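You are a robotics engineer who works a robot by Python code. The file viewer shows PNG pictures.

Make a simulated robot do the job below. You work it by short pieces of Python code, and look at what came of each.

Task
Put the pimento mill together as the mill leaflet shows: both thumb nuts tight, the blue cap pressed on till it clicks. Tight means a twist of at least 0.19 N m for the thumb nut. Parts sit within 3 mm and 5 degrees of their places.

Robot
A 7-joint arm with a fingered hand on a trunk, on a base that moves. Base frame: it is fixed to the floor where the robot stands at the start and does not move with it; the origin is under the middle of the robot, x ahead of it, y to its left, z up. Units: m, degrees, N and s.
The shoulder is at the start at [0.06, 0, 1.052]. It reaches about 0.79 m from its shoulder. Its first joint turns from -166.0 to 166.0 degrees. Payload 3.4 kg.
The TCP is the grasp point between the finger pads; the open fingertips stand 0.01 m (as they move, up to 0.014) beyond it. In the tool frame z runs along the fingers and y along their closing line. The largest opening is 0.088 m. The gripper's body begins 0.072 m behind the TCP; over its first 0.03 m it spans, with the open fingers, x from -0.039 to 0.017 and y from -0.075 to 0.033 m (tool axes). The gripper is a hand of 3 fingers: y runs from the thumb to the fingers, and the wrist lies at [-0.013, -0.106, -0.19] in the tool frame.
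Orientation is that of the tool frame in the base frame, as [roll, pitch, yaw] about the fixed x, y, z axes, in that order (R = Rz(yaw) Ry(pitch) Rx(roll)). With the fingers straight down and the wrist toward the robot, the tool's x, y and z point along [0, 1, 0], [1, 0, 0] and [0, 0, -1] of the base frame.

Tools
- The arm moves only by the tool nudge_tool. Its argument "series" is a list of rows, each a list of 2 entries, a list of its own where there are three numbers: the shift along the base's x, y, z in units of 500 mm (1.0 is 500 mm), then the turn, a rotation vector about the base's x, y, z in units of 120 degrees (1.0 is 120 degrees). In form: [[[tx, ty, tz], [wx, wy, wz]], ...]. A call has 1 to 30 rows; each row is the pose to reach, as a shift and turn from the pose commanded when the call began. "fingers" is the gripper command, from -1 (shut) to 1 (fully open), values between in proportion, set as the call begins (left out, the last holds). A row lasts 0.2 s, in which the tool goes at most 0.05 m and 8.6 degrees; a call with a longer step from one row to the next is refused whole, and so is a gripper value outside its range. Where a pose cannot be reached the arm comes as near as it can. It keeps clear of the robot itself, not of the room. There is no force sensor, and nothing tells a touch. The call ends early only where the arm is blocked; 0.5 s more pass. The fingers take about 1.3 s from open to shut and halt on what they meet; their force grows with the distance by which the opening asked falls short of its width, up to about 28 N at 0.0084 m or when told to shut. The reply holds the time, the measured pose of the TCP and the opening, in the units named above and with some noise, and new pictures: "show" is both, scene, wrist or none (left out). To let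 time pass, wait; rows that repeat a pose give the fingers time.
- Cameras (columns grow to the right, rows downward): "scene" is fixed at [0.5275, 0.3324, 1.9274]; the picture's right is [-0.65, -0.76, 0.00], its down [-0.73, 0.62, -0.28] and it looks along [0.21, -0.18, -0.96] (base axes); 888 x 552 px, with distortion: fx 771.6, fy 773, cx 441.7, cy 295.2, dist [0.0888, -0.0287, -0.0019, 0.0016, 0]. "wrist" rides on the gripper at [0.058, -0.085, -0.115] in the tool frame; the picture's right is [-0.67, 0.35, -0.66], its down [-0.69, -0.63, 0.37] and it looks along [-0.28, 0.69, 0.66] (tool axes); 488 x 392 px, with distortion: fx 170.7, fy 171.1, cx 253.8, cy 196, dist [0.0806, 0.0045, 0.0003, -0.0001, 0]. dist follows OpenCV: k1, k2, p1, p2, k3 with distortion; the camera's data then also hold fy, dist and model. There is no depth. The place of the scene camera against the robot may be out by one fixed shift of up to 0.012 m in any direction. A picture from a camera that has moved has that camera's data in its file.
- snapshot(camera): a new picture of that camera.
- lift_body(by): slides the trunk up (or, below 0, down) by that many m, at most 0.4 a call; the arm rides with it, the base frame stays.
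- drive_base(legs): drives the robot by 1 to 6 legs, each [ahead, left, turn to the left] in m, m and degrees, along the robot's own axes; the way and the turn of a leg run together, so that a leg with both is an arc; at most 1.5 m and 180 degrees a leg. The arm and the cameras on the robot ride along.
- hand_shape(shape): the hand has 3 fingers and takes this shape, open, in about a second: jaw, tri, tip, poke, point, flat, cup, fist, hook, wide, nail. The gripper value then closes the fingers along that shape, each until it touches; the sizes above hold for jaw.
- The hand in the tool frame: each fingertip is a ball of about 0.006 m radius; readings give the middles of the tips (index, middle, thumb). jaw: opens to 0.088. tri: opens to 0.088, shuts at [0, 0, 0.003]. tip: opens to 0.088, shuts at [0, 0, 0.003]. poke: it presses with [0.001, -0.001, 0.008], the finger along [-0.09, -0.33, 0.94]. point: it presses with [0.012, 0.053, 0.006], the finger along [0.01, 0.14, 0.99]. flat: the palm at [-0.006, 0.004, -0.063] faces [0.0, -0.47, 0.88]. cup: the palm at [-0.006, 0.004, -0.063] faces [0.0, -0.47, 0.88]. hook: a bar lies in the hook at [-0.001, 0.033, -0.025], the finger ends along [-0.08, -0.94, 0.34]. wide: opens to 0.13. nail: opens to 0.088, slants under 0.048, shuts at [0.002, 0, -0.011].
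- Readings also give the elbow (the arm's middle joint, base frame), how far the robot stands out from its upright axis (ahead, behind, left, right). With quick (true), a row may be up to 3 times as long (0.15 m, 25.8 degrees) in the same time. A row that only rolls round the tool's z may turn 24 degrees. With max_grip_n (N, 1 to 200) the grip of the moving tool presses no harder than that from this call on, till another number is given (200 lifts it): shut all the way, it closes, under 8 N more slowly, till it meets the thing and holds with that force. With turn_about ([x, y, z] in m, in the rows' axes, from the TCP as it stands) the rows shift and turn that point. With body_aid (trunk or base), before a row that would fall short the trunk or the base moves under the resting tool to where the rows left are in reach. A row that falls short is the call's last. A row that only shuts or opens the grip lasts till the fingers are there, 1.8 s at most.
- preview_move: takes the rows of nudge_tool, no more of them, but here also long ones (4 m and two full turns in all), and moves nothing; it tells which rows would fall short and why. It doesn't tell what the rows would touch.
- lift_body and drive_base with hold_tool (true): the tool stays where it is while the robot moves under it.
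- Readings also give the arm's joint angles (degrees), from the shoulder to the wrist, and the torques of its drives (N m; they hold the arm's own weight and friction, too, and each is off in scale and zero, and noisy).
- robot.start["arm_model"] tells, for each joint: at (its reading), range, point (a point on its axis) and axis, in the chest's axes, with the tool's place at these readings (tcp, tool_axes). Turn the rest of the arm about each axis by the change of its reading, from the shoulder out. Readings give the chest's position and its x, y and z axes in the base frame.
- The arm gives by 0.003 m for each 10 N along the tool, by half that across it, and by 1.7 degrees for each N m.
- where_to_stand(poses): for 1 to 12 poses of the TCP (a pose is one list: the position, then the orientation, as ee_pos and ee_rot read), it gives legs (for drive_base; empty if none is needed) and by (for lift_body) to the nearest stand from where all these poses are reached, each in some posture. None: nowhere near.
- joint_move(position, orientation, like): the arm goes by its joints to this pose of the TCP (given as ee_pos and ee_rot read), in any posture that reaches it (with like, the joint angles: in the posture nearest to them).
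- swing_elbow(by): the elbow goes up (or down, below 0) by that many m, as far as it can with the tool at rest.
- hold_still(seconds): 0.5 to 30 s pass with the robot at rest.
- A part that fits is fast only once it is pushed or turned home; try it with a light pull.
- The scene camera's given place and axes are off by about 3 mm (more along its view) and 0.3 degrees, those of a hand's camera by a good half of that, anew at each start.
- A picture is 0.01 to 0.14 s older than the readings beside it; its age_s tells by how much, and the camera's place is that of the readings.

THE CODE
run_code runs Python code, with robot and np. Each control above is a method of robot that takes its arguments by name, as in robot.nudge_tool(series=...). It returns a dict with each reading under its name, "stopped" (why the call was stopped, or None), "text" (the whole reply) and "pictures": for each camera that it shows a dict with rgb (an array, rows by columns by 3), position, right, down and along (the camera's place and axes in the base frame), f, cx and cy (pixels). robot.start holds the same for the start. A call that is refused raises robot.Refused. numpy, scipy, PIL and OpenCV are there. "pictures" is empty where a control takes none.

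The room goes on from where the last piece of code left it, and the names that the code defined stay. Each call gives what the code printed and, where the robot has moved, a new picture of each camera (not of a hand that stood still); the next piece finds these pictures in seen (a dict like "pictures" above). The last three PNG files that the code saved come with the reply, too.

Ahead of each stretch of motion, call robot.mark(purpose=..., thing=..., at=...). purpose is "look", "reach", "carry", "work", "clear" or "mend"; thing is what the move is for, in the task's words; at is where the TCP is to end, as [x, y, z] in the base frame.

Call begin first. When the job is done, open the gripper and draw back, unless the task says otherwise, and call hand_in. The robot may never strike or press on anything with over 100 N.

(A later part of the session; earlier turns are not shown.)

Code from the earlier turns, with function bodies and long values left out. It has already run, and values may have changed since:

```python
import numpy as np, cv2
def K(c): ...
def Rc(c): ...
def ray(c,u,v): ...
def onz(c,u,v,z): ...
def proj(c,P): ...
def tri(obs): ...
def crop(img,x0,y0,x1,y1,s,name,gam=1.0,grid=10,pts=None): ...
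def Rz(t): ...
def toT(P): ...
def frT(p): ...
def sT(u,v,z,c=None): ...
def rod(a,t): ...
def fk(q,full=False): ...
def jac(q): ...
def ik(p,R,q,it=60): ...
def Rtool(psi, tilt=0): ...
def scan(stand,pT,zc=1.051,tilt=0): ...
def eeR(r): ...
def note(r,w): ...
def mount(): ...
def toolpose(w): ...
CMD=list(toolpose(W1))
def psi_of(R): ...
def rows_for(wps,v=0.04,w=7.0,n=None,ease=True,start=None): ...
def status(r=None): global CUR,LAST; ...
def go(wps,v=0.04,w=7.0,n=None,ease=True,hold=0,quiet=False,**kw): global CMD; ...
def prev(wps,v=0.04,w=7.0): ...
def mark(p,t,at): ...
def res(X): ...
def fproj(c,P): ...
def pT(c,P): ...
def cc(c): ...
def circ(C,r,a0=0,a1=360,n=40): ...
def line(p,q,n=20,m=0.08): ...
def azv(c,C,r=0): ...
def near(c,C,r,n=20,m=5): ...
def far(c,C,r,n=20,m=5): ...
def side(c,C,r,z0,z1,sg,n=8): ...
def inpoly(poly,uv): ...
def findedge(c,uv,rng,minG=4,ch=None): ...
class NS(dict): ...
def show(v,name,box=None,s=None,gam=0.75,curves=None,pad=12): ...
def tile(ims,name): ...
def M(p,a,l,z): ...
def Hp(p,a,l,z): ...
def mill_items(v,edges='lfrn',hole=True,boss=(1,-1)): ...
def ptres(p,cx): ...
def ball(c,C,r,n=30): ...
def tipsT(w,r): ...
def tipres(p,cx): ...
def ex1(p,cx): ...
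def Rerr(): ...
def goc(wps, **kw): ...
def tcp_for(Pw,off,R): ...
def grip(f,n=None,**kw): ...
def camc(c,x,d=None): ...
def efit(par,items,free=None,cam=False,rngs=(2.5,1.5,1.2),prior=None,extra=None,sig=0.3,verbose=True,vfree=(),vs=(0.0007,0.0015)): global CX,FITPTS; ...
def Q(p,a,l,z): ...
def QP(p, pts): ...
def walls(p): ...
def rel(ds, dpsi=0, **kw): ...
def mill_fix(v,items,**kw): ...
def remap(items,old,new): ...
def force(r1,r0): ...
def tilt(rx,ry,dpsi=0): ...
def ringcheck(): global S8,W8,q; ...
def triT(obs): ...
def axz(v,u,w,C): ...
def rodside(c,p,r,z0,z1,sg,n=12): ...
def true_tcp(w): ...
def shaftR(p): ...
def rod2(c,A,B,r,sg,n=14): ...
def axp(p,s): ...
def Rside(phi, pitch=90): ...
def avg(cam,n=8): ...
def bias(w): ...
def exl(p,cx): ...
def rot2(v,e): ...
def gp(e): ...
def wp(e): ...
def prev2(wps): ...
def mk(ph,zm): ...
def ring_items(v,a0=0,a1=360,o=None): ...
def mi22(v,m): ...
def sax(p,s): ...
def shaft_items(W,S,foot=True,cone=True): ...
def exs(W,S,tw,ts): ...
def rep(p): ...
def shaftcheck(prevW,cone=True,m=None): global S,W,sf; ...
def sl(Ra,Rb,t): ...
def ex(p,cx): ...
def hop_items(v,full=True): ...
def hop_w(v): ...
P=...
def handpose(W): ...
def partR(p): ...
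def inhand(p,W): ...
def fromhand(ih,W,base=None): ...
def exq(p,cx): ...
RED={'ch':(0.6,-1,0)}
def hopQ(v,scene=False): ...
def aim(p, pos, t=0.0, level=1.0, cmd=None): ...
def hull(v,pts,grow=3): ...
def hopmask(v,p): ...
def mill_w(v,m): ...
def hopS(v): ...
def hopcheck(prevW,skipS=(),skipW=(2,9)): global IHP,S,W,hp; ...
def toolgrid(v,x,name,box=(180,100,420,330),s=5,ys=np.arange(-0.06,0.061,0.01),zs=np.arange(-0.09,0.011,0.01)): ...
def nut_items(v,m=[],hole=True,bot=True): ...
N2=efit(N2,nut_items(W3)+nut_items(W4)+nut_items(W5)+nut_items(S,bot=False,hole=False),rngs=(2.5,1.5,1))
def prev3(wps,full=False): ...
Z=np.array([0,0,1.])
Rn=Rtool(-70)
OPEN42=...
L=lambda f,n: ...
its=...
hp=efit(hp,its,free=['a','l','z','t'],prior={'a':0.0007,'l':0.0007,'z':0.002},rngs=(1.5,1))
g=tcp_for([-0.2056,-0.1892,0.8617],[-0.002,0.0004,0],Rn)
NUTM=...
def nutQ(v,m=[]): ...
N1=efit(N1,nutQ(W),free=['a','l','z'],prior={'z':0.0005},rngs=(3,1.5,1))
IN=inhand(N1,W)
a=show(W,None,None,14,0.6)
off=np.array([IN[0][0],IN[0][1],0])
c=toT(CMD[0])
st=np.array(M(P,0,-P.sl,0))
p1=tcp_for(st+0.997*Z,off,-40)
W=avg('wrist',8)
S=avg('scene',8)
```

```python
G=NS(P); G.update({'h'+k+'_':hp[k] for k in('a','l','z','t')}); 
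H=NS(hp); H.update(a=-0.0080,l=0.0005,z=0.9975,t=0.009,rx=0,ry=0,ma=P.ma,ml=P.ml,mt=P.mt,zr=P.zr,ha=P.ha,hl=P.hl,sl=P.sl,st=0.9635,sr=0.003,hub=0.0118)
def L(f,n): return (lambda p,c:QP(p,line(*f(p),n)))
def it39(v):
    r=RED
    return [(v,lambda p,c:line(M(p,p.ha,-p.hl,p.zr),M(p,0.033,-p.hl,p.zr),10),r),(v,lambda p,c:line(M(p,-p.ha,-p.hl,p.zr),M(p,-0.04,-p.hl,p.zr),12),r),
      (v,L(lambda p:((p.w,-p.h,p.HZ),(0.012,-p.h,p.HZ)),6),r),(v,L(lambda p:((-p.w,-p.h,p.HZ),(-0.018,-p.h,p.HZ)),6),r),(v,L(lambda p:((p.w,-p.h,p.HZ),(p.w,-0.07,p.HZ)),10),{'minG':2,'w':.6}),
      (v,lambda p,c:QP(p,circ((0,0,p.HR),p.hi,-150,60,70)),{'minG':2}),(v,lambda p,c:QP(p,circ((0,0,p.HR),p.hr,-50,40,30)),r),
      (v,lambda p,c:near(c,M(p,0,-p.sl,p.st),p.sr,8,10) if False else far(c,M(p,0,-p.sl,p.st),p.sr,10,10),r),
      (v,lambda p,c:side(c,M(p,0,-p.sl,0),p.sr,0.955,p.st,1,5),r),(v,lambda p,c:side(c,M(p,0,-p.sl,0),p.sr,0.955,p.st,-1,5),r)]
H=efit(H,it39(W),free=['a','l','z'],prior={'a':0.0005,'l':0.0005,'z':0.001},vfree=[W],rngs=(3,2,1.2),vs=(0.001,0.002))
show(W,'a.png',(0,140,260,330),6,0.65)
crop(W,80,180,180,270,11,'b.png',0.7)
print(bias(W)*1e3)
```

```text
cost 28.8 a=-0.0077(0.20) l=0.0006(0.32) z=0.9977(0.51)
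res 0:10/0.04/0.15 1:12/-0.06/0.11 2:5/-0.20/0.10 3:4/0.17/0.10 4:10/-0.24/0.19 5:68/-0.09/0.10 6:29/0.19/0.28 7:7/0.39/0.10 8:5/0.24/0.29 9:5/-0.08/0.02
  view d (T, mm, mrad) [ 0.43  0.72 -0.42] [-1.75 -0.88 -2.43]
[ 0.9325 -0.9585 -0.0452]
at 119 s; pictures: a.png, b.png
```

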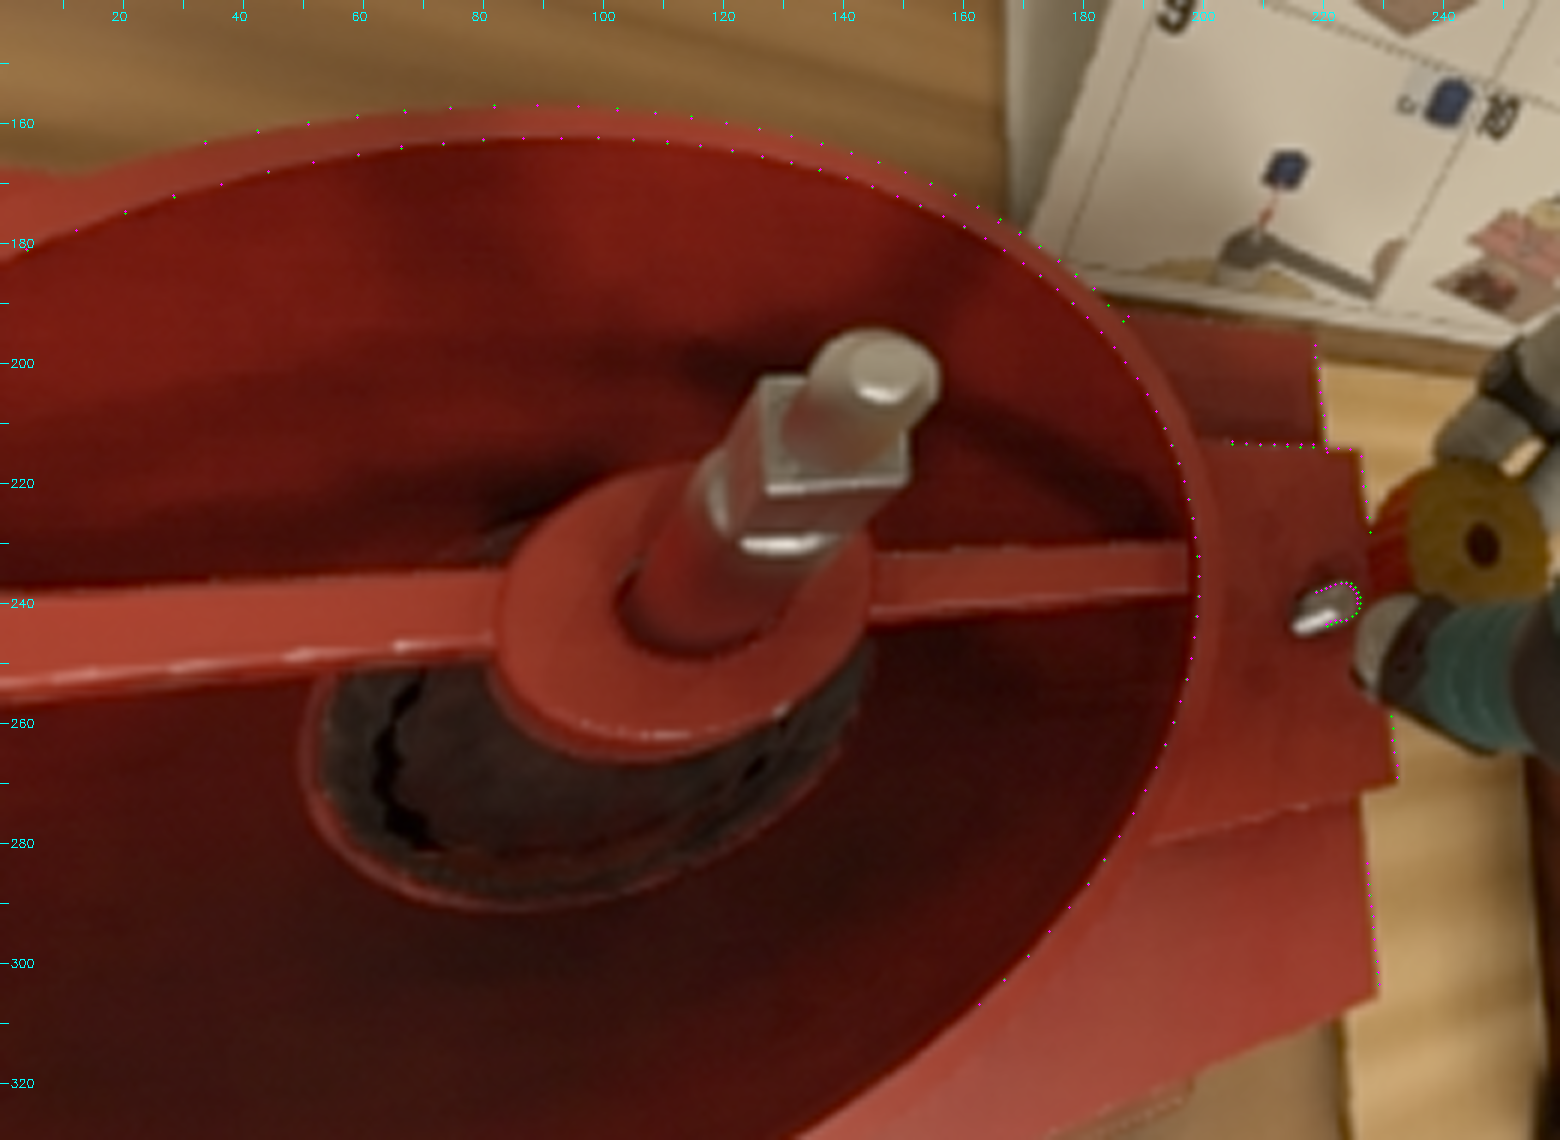

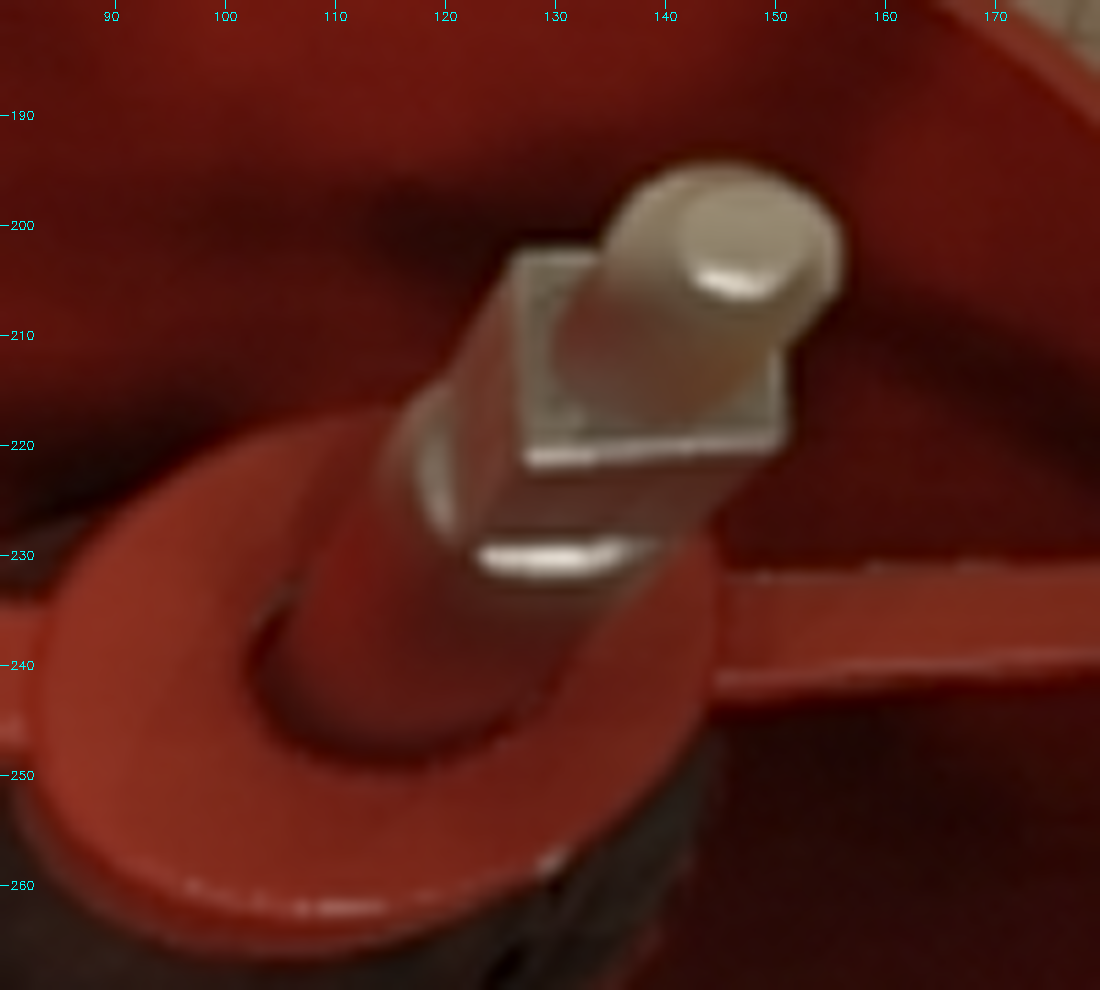

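```python
def nutfit(W,ih,verbose=True,m=[]):
    n=fromhand(ih,W,N1)
    n=efit(n,nutQ(W,m),free=['a','l','z','rx','ry'],prior={'a':0.001,'l':0.001,'z':0.0006,'rx':0.04,'ry':0.04},rngs=(2.5,1.5,1),verbose=verbose)
    return n,inhand(n,W)
nn,IN=nutfit(W,IN); print('in hand',IN[0]*1e3,np.degrees([nn.rx,nn.ry]),'nut-stud',(np.array([nn.a,nn.l,nn.z])-st)*1e3)
a=show(W,None,None,14,0.6)
off=np.array([IN[0][0],IN[0][1],0])
BR={-40:bias(W)}
def tcpn(st,z,psi,off,B=None):
    b=np.zeros(3)
    if B:
        ks=sorted(B); b=np.array([np.interp(psi,ks,[B[k][i] for k in ks]) for i in range(3)])
    return tcp_for(np.array([st[0],st[1],z]),off,psi)-b
wp=[(tcpn(st,z,ps,off,BR),ps) for z,ps in((0.995,-15),(0.990,12),(0.9825,40))]
print(prev3(wp+[(tcpn(st,0.97,ps,off,BR),ps) for ps in(40,20,0,-20,-45)]))
go(wp,w=8)
W=avg('wrist',8); S=avg('scene',8); W40=W; S40=S; W['mask']=[NUTM]; W['d']=np.zeros(6)
tile([a,crop(W,170,170,300,290,8,None,0.65)],'a.png')
```

```text
cost 7.5 a=-0.0063(0.17) l=-0.0859(0.41) z=0.9987(0.49) rx=-0.0012(10.98) ry=0.0064(19.68)
res 0:24/-0.06/0.28 1:6/-0.06/0.08 2:16/-0.14/0.12
in hand [-3.0808 -1.3762 -1.7453] [-0.0671  0.3684] nut-stud [  0.785   -1.3409 998.7028]
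every row is in reach
t 121.7 stop None T [-0.0088 -0.0809  0.9821] psi 39.94 zax [ 0.0016 -0.0036 -1.    ] err(mm) [ 0.08 -0.55 -0.4 ] open 0.0202
   q [-126.5, -62.4, -88.1, 101.7, 111.3, -49.6, -170.1] tau [-0.43, 8.39, 7.04, -3.24, 0.04, 0.5, 0.02] tips [[0.0047, 0.015, 0.0029], [-0.0099, 0.0141, 0.0031], [0.0001, -0.0185, 0.002]] trunk [-0.529, 0.061]
at 122 s; pictures: scene, wrist, a.png
```

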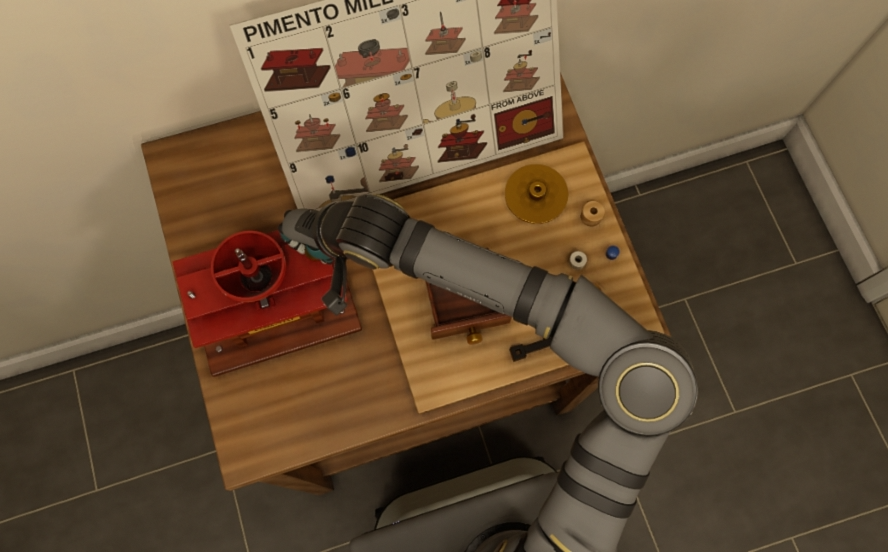

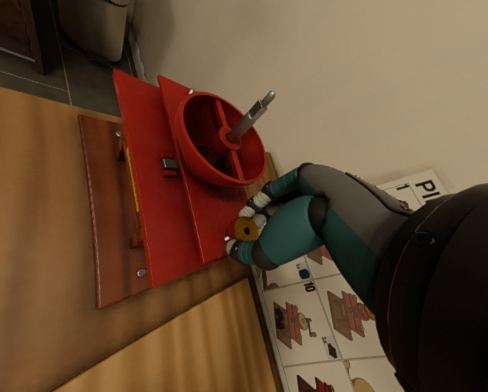

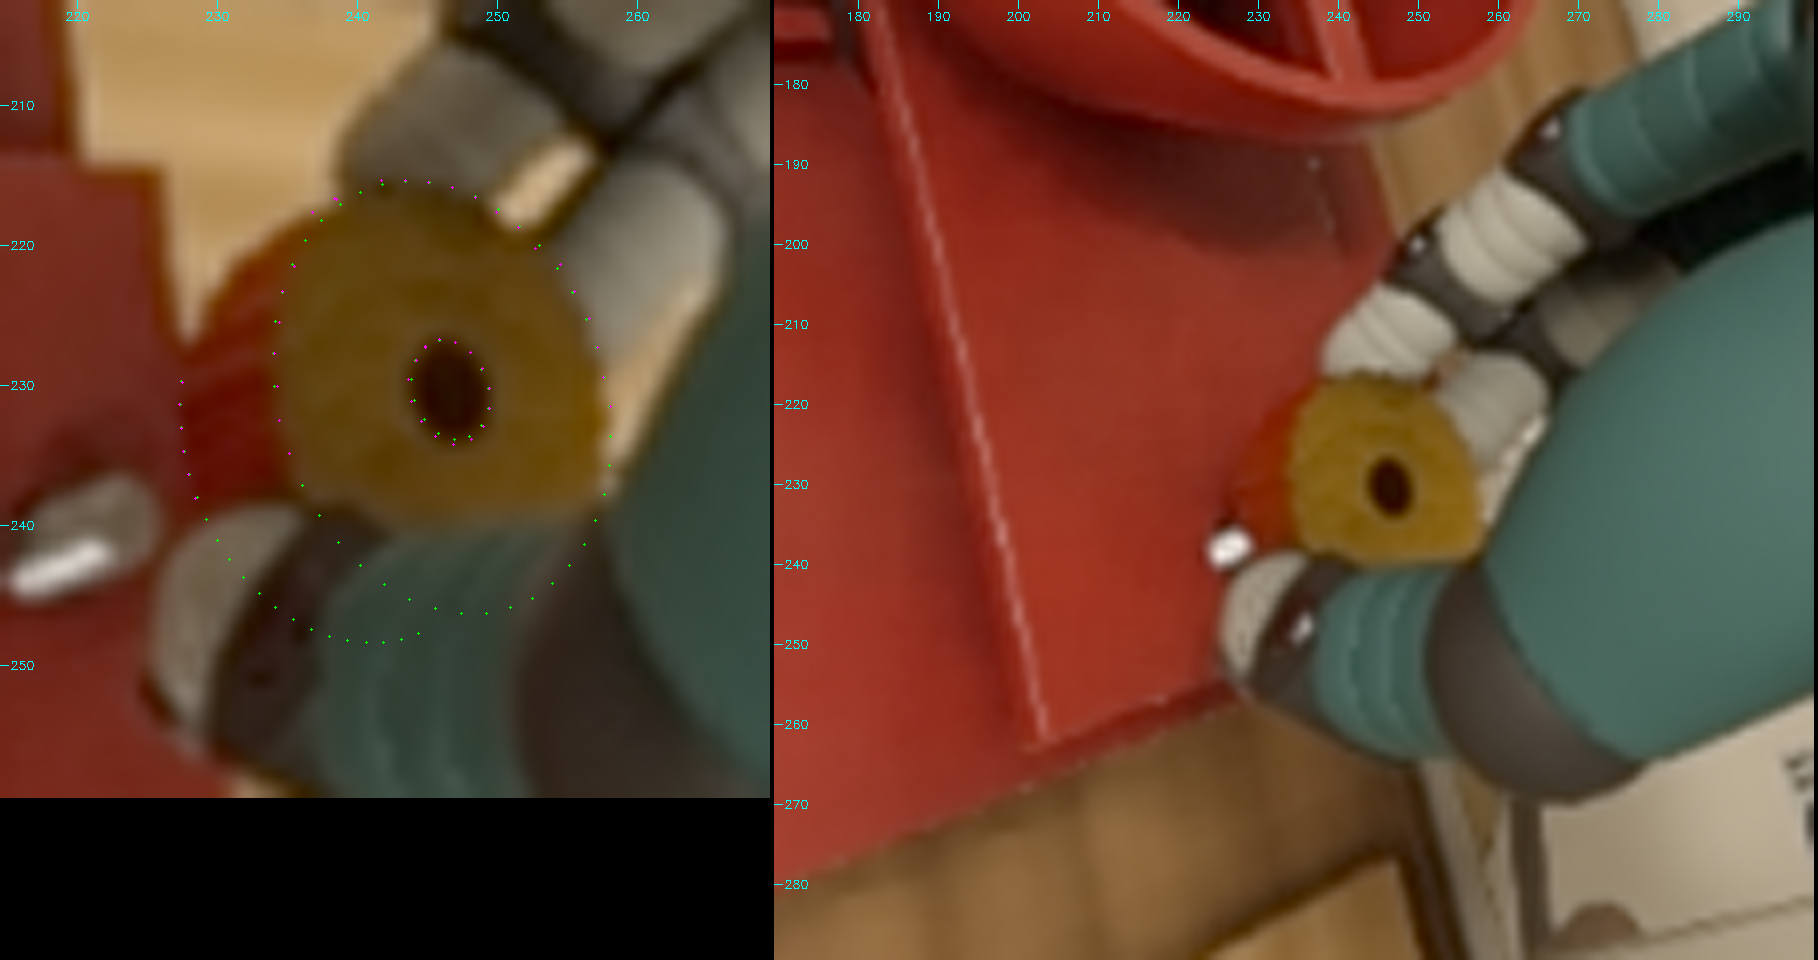

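```python
def millitems(v,m=[],lid=False):
    p=H; c=cc(v); C=toT(c['position'])
    mh=[hull(v,[QP(p,circ((0,0,p.HR),p.hr)),QP(p,circ((0,0,-0.014),p.hr)),QP(p,circ((0,0,p.HZ),0.024))])]
    mp=[hull(v,[QP(p,[[s*p.w,t*p.h,z] for s in(1,-1) for t in(1,-1) for z in(p.HZ,p.HZ-p.pk)])],2)]
    ms=[hull(v,[circ((p.a,p.l,0.997),0.005),circ((p.a,p.l,1.053),0.004)])]
    r={'mask':m+mh+mp+ms,**RED}; it=[]
    zf=lambda vis:(lambda p:p.zr-(P.tk2 if vis else 0))
    for s in(1,-1):
        z=zf(s*(C[0]-p.ma)>p.ha); it.append((v,lambda p,c,s=s,z=z:line(M(p,s*p.ha,-p.hl,z(p)),M(p,s*p.ha,p.hl,z(p)),50),{**r,'w':1 if z(p)==p.zr else .6}))
        z=zf(s*(C[1]-p.ml)>p.hl); it.append((v,lambda p,c,s=s,z=z:line(M(p,-p.ha,s*p.hl,z(p)),M(p,p.ha,s*p.hl,z(p)),30),{**r,'w':1 if z(p)==p.zr else .6}))
    if not lid:
        it.append((v,lambda p,c:QP(p,far(c,(p.a,p.l,p.z),p.hi,40,20)-[p.a,p.l,p.z]+[0,0,p.HR]),{'mask':m+ms,'minG':2.5}))
    return it
def viewfit(W,extra=[],m=[],lid=False,verbose=True):
    efit(H,millitems(W,m,lid)+extra,free=[],vfree=[W],rngs=(3,1.5,1),vs=(0.001,0.002),verbose=verbose)
FING=np.array([[236,214],[245,196],[262,180],[300,155],[300,200],[262,235],[236,230]],float)
W['mask']=[NUTM,FING]
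viewfit(W,m=[hull(W,[circ(fromhand(IN,W,N1).a*np.array([1,0,0])+[0,fromhand(IN,W,N1).l,z],0.0135) for z in(0.984,0.973)])])
a=show(W,None,(70,55,300,320),4,0.65)
W['mask']=[NUTM]
nn,IN=nutfit(W,IN); print('in hand',IN[0]*1e3,np.degrees([nn.rx,nn.ry]),'nut-stud',(np.array([nn.a,nn.l,nn.z])-st)*1e3,'bias',bias(W)*1e3)
sx,sy=st[:2]
b=show(W,None,(205,205,275,265),13,0.65,curves=[circ((sx,sy,0.9533),0.003,0,360,12),circ((sx,sy,0.9533),0.0038,0,360,16),side(cc(W),(sx,sy,0),0.003,0.953,0.9635,1),side(cc(W),(sx,sy,0),0.003,0.953,0.9635,-1),QP(nn,circ((0,0,0),nn.r)),QP(nn,circ((0,0,-nn.h),nn.r))])
tile([a,b],'a.png')
```

```text
cost 65.1 
res 0:2/0.21/0.02 1:7/-0.27/0.38 2:46/0.05/0.37 3:17/0.01/0.29 4:29/-0.32/0.68
  view d (T, mm, mrad) [ 0.57 -0.14 -0.28] [-0.09  0.77  1.88]
cost 4.7 a=-0.0075(0.44) l=-0.0843(0.11) z=0.9837(0.50) rx=-0.0062(19.26) ry=0.0038(10.66)
res 0:25/-0.02/0.19 1:1/0.92/0.00 2:16/-0.12/0.05
in hand [-3.0159 -1.5687 -1.8245] [-0.3541  0.2156] nut-stud [ -0.4715   0.202  983.7046] bias [ 0.6488 -0.6899 -0.6778]
at 122 s; pictures: a.png
```

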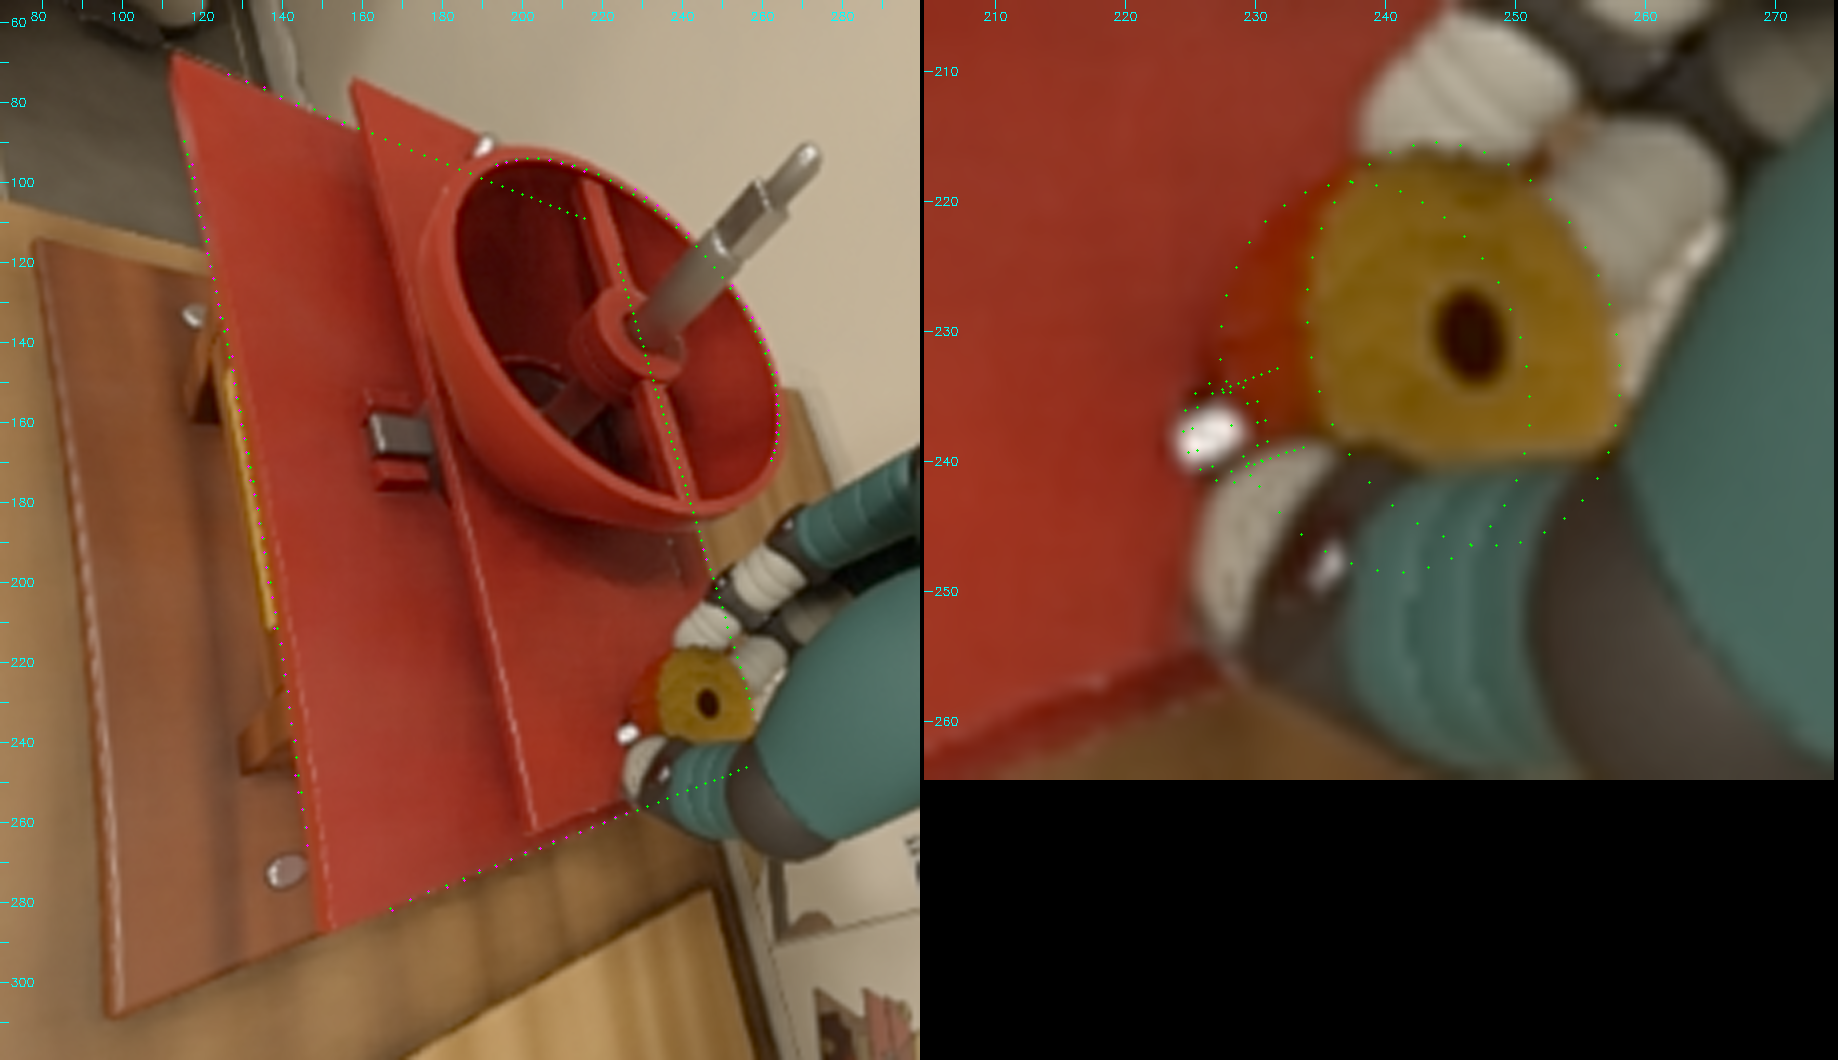

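```python
BR[40]=bias(W); RFREE=LAST
def nutcheck(name='a.png',box=(195,195,285,275)):
    global W,nn,IN
    W=avg('wrist',8); W['mask']=[NUTM,FING]; W['d']=np.zeros(6)
    n0=fromhand(IN,W,N1)
    viewfit(W,m=[hull(W,[circ((n0.a,n0.l,z),0.0135) for z in(n0.z,n0.z-0.011)])],verbose=False)
    W['mask']=[NUTM]
    nn,IN=nutfit(W,IN,verbose=False)
    print('in hand',np.round(IN[0]*1e3,2),'tilt',np.round(np.degrees([nn.rx,nn.ry]),1),'nut-stud',np.round((np.array([nn.a,nn.l,nn.z])-st)*1e3,2),'bias',np.round(bias(W)*1e3,2),'F',np.round(force(LAST,RFREE)[0],1))
    return show(W,name,box,10,0.65)
rel([[0.00025,-0.0002,-0.002],[0.00025,-0.0002,-0.0072]],v=0.002)
a=nutcheck()
```

```text
t 123.1 stop None T [-0.0078 -0.0808  0.9758] psi 39.88 zax [ 0.0022 -0.002  -1.    ] err(mm) [ 0.81 -0.34  0.49] open 0.0202
   q [-126.6, -62.8, -89.0, 102.2, 110.5, -48.8, -169.7] tau [-0.56, 8.92, 6.82, -2.53, -0.01, 0.63, 0.1] tips [[0.0047, 0.015, 0.0029], [-0.0086, 0.0154, 0.0028], [0.0001, -0.0185, 0.002]] trunk [-0.529, 0.061]
   moved(mm) [ 0.98  0.01 -6.32]
in hand [-3.01 -1.6  -1.86] tilt [-0.5 -0. ] nut-stud [ -0.28  -0.07 976.57] bias [ 0.62 -0.74 -0.64] F [ 1.5  0.2 -0.1]
at 123 s; pictures: scene, wrist, a.png
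```

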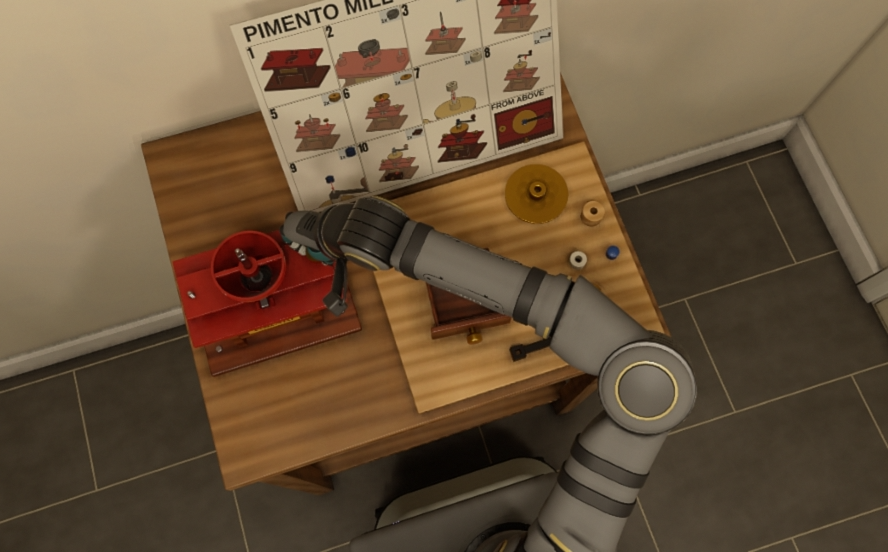

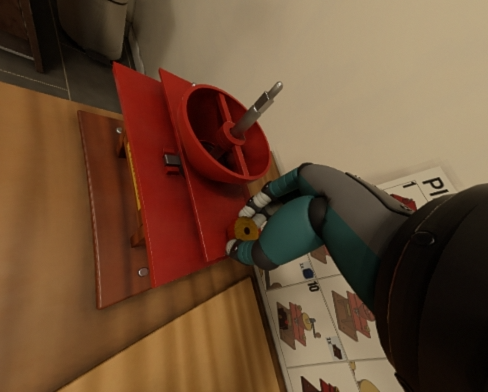

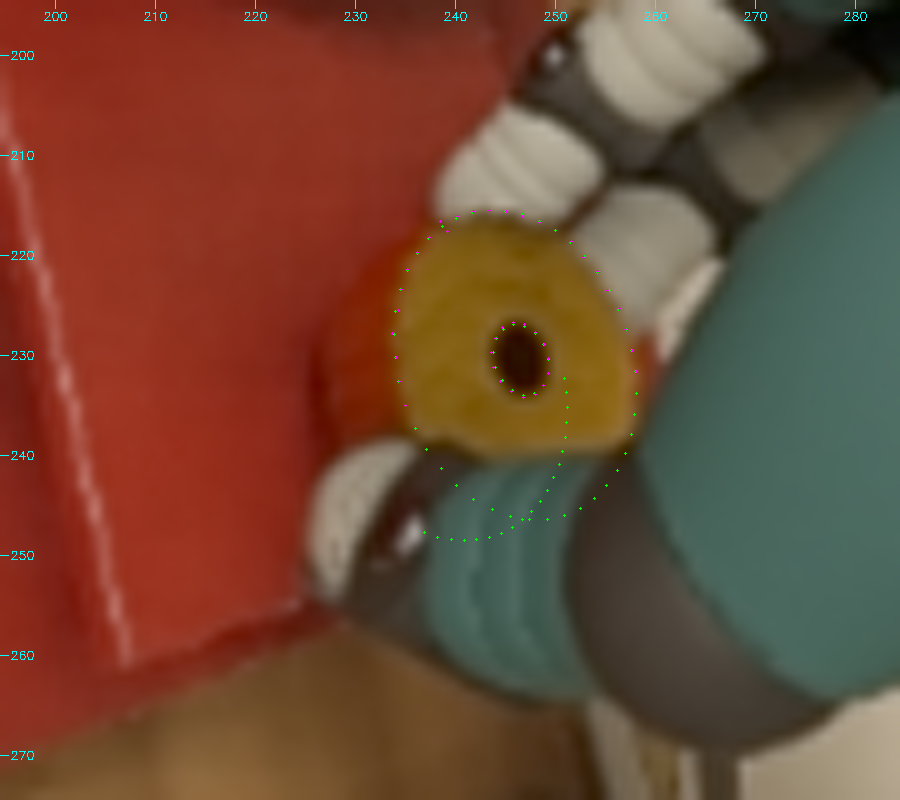

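```python
def nutfit(W,ih,verbose=True,m=[]):
    n=fromhand(ih,W,N1); n['t']=0
    n=efit(n,nutQ(W,m),free=['a','l','z','rx','ry'],prior={'a':0.001,'l':0.001,'z':0.0006,'rx':0.04,'ry':0.04},rngs=(2.5,1.5,1),verbose=verbose)
    return n,inhand(n,W)
rel([[0.0001,0,-0.0035]],v=0.0015)
a=nutcheck()
```

```text
t 124.5 stop None T [-0.009  -0.0796  0.9726] psi 39.90 zax [ 0.0034 -0.0029 -1.    ] err(mm) [-0.45  0.89  0.8 ] open 0.0203
   q [-126.6, -62.9, -89.3, 102.4, 110.1, -48.4, -169.5] tau [0.13, 8.62, 7.34, -2.41, 0.19, 0.4, -0.01] tips [[0.0047, 0.015, 0.0029], [-0.0086, 0.0154, 0.0028], [0.0001, -0.0185, 0.002]] trunk [-0.529, 0.061]
   moved(mm) [-1.16  1.23 -3.19]
in hand [-3.08 -1.44 -1.82] tilt [-0.5  0.1] nut-stud [ -0.23   0.17 973.57] bias [ 0.41 -0.55 -0.1 ] F [ 3.7  1.6 -1.7]
at 125 s; pictures: scene, wrist, a.png
```

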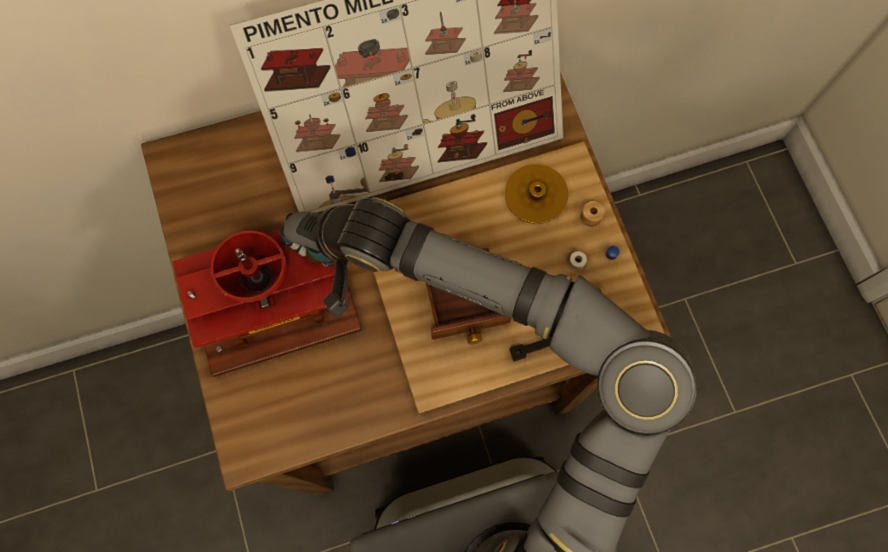

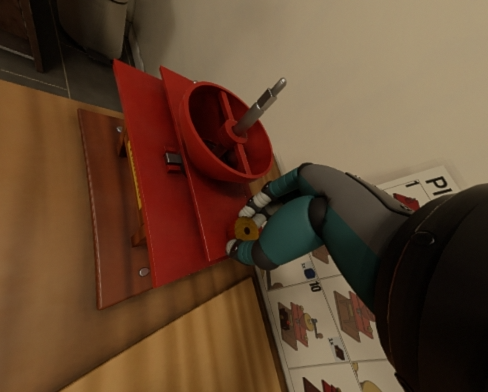

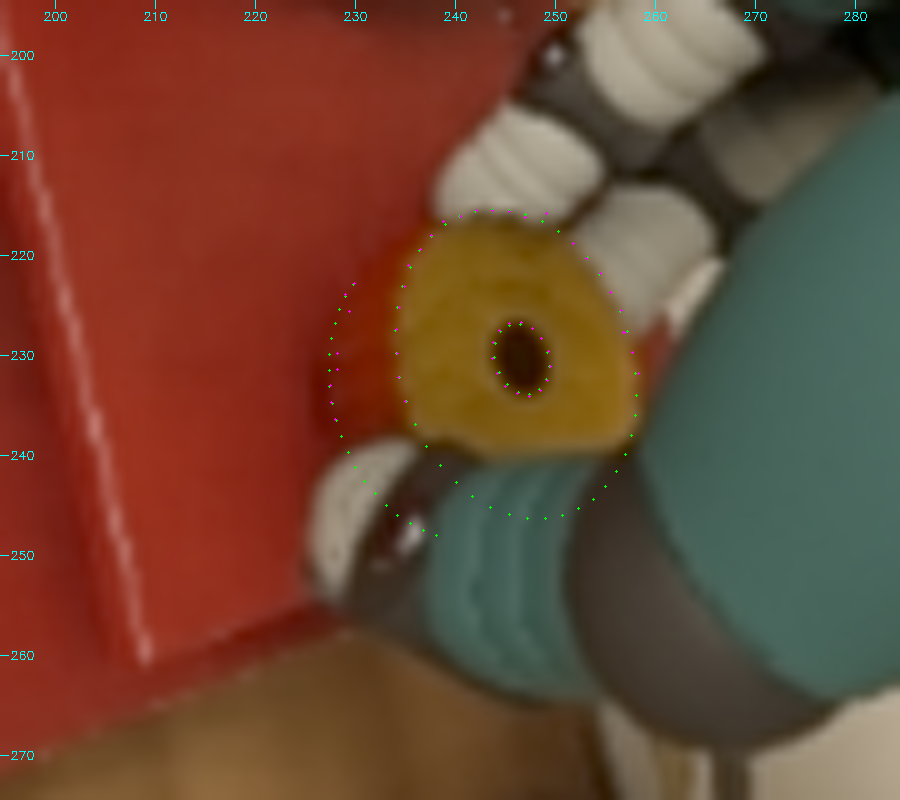

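```python
rel([[0.0,0,-0.0032]],v=0.0015)
a=nutcheck()
```

```text
t 125.2 stop None T [-0.0087 -0.0805  0.9689] psi 39.91 zax [ 0.0024 -0.0015 -1.    ] err(mm) [-0.12 -0.03  0.21] open 0.0205
   q [-126.6, -63.0, -89.6, 102.5, 109.9, -48.2, -169.3] tau [-0.58, 8.38, 6.76, -1.96, 0.14, 0.58, 0.09] tips [[0.0047, 0.015, 0.0029], [-0.0086, 0.0154, 0.0028], [0.0001, -0.0185, 0.002]] trunk [-0.529, 0.061]
   moved(mm) [ 0.34 -0.92 -3.79]
in hand [-3.15 -1.38 -1.97] tilt [-0.5  0.1] nut-stud [  0.78  -0.01 970.04] bias [ 1.32 -0.72 -0.57] F [ 2.5 -0.   0.6]
at 125 s; pictures: scene, wrist, a.png
```

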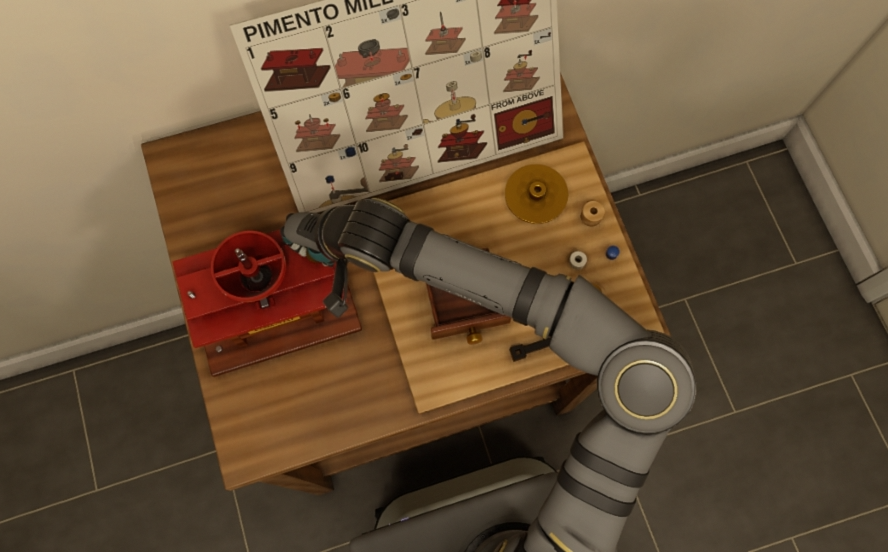

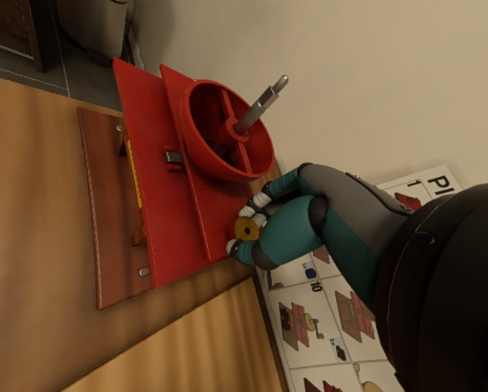

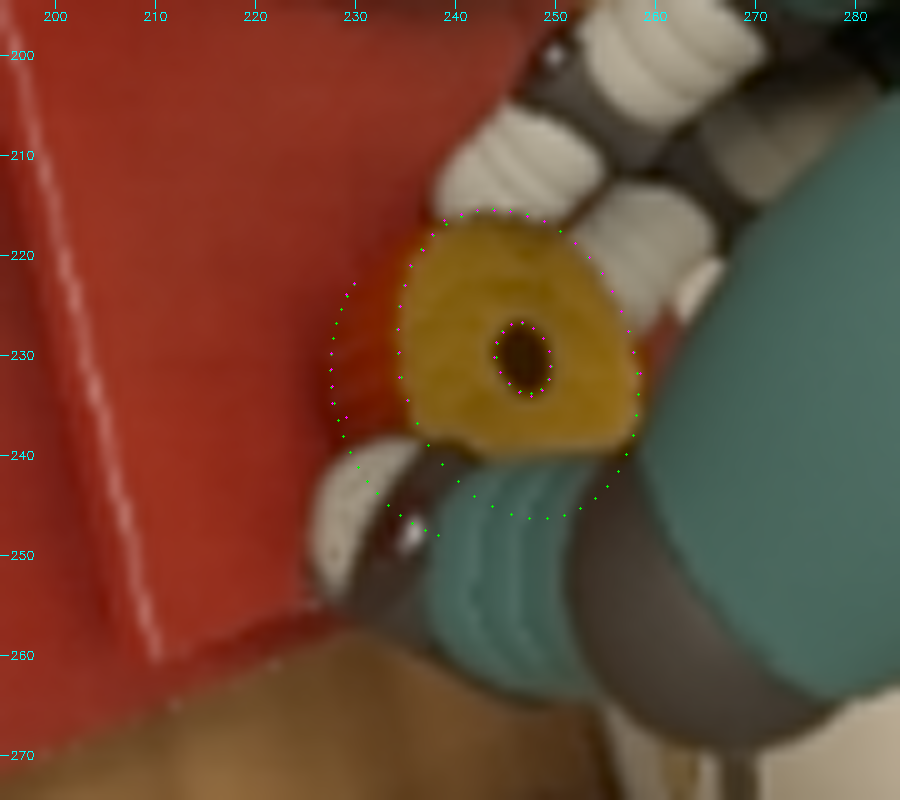

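```python
rel([[0.0,0,-0.0025]],v=0.0015)
a=nutcheck()
r=robot.snapshot(camera='wrist'); print(r.keys()); print(r['text'][:600])
```

```text
t 126.0 stop None T [-0.008  -0.0824  0.9682] psi 39.85 zax [ 0.0054 -0.0019 -1.    ] err(mm) [ 0.53 -1.91  2.02] open 0.0212
   q [-126.5, -63.1, -89.7, 102.8, 109.6, -47.8, -169.1] tau [-0.27, 7.75, 4.46, -0.35, 0.32, -0.34, 0.07] tips [[0.0047, 0.0145, 0.0039], [-0.0086, 0.0154, 0.0028], [0.0002, -0.0177, 0.0023]] trunk [-0.529, 0.061]
   moved(mm) [ 0.64 -1.89 -0.69]
in hand [-3.55 -0.55 -2.59] tilt [-0.4 -0.8] nut-stud [  1.14   0.09 969.95] bias [ 0.8  -0.85  1.2 ] F [5.5 1.4 5. ]
dict_keys(['stopped', 'text', 'taken', 'pictures'])
taken
at 126 s; pictures: scene, wrist, a.png
```

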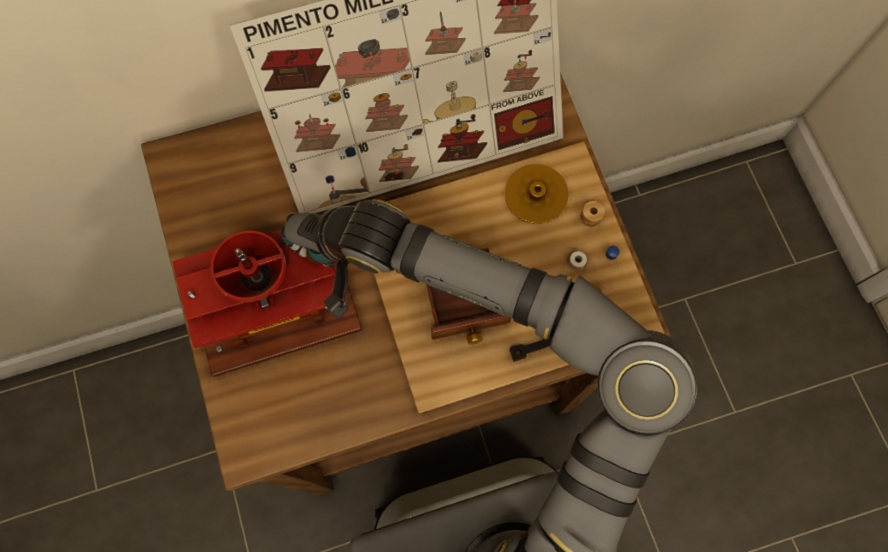

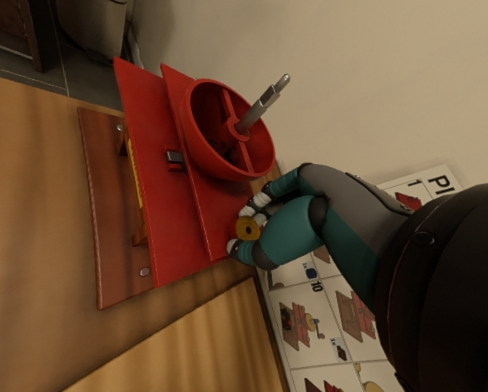

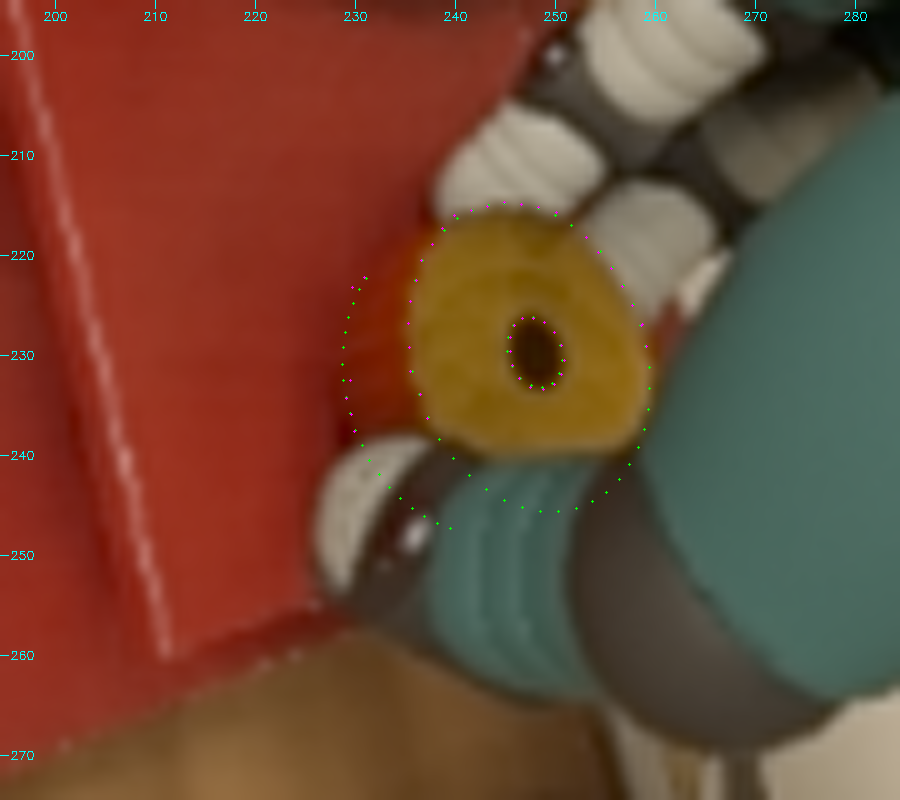

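```python
off=np.array([-0.0031,-0.0014,0])
BR={40:np.array([0.00055,-0.00066,-0.0006]),-40:np.array([0.0009,-0.00096,-0.0001])}
print('cmd now',toT(CMD[0]),'model',tcpn(st,0.9665,40,off,BR))
def stroke(p0,p1,z0,z1,B,w=8.0,**kw):
    n=max(2,int(abs(p1-p0)/15)+1)
    return go([(tcpn(st,z0+(z1-z0)*t,p0+(p1-p0)*t,off,B),p0+(p1-p0)*t) for t in np.linspace(0,1,n+1)[1:]],w=w,**kw)
mark('work','thumb nut',tcpn(st,0.966,-45,off))
stroke(40,-45,0.9663,0.9661,BR)
R41=LAST
W=avg('wrist',8); S=avg('scene',6); W41=W
tile([crop(W,170,170,300,290,8,None,0.65),crop(S,170,180,370,340,5,None,0.8)],'a.png')
```

```text
cmd now [-0.0086 -0.0805  0.9661] model [-0.0085 -0.0806  0.9671]
t 129.0 stop None T [-0.0046 -0.0847  0.9674] psi -44.63 zax [ 0.0018  0.0027 -1.    ] err(mm) [ 0.21 -2.38  1.19] open 0.0225
   q [-157.6, -44.0, -113.1, 93.7, 100.2, -79.6, -72.5] tau [-0.38, 7.35, 3.47, -3.57, -0.05, -0.07, 0.07] tips [[0.0043, 0.0142, 0.0034], [-0.0086, 0.0154, 0.0028], [0.001, -0.0194, 0.0025]] trunk [-0.529, 0.061]
at 129 s; pictures: scene, wrist
```

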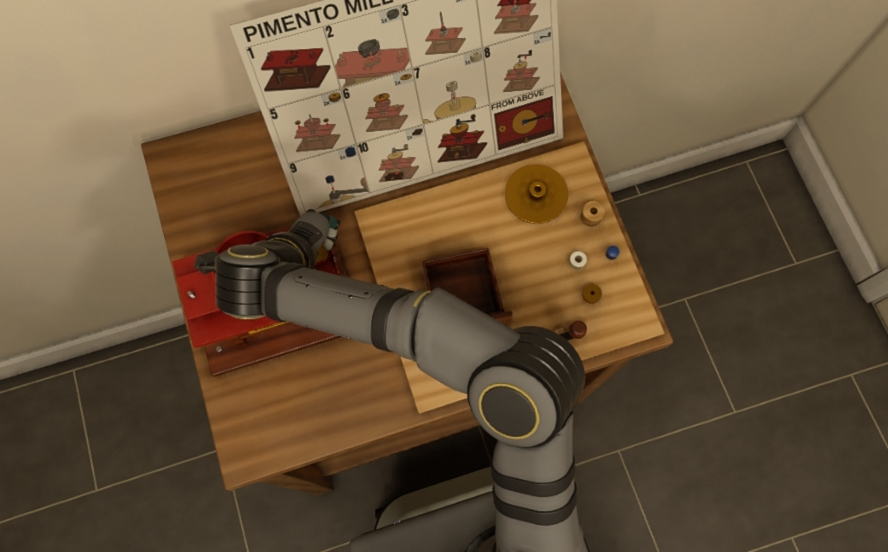

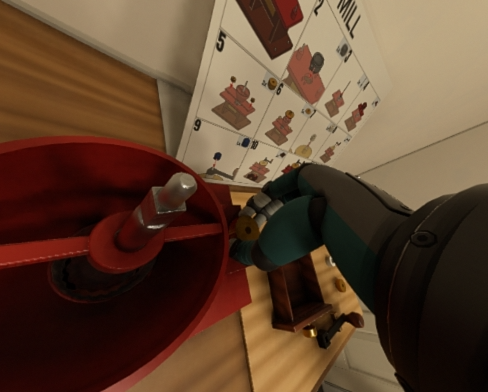

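```python
def nutonstud(W,st,z0=0.970,m=[],verbose=False):
    n=NS(N1); n.update(a=st[0],l=st[1],z=z0,rx=0,ry=0,t=0)
    return efit(n,nutQ(W,m),free=['a','l','z'],prior={'a':0.0002,'l':0.0002,'z':0.003},rngs=(2.5,1.5,1),verbose=verbose)
W['mask']=[NUTM,FING]; W['d']=np.zeros(6)
itr=lambda v:[(v,lambda p,c:QP(p,circ((0,0,p.HR),p.hi,-140,30,70)),{'minG':2}),(v,lambda p,c:QP(p,circ((0,0,p.HR),p.hr,-45,30,30)),RED),(v,lambda p,c:QP(p,circ((0,0,0),p.hub,100,230,20)),{'minG':2,'w':.5}),
   (v,lambda p,c:line(M(p,-p.ha,-p.hl,p.zr),M(p,-0.04,-p.hl,p.zr),12),RED)]
efit(H,itr(W),free=[],vfree=[W],rngs=(3,2,1.2),vs=(0.001,0.002))
a=show(W,None,(0,120,280,350),4,0.65)
W['mask']=[NUTM]
n=nutonstud(W,st,m=[hull(W,[QP(H,circ((0,0,H.HR),H.hr))],1.5)],verbose=True); print(inhand(n,W)[0]*1e3,bias(W)*1e3)
tile([a,show(W,None,(215,195,285,275),10,0.6)],'a1.png')
```

```text
cost 33.7 
res 0:67/-0.08/0.27 1:30/0.23/0.14 2:19/-0.12/0.39 3:12/0.03/0.10
  view d (T, mm, mrad) [0.86 0.95 0.45] [ 0.79 -0.24  0.08]
cost 8.0 a=-0.0069(0.10) l=-0.0845(0.19) z=0.9717(0.24)
res 0:24/0.01/0.30 1:4/0.03/0.09 2:16/-0.09/0.11
[-2.7215 -1.7592 -3.8839] [ 1.0685 -1.4299  1.6369]
at 129 s; pictures: a1.png
```

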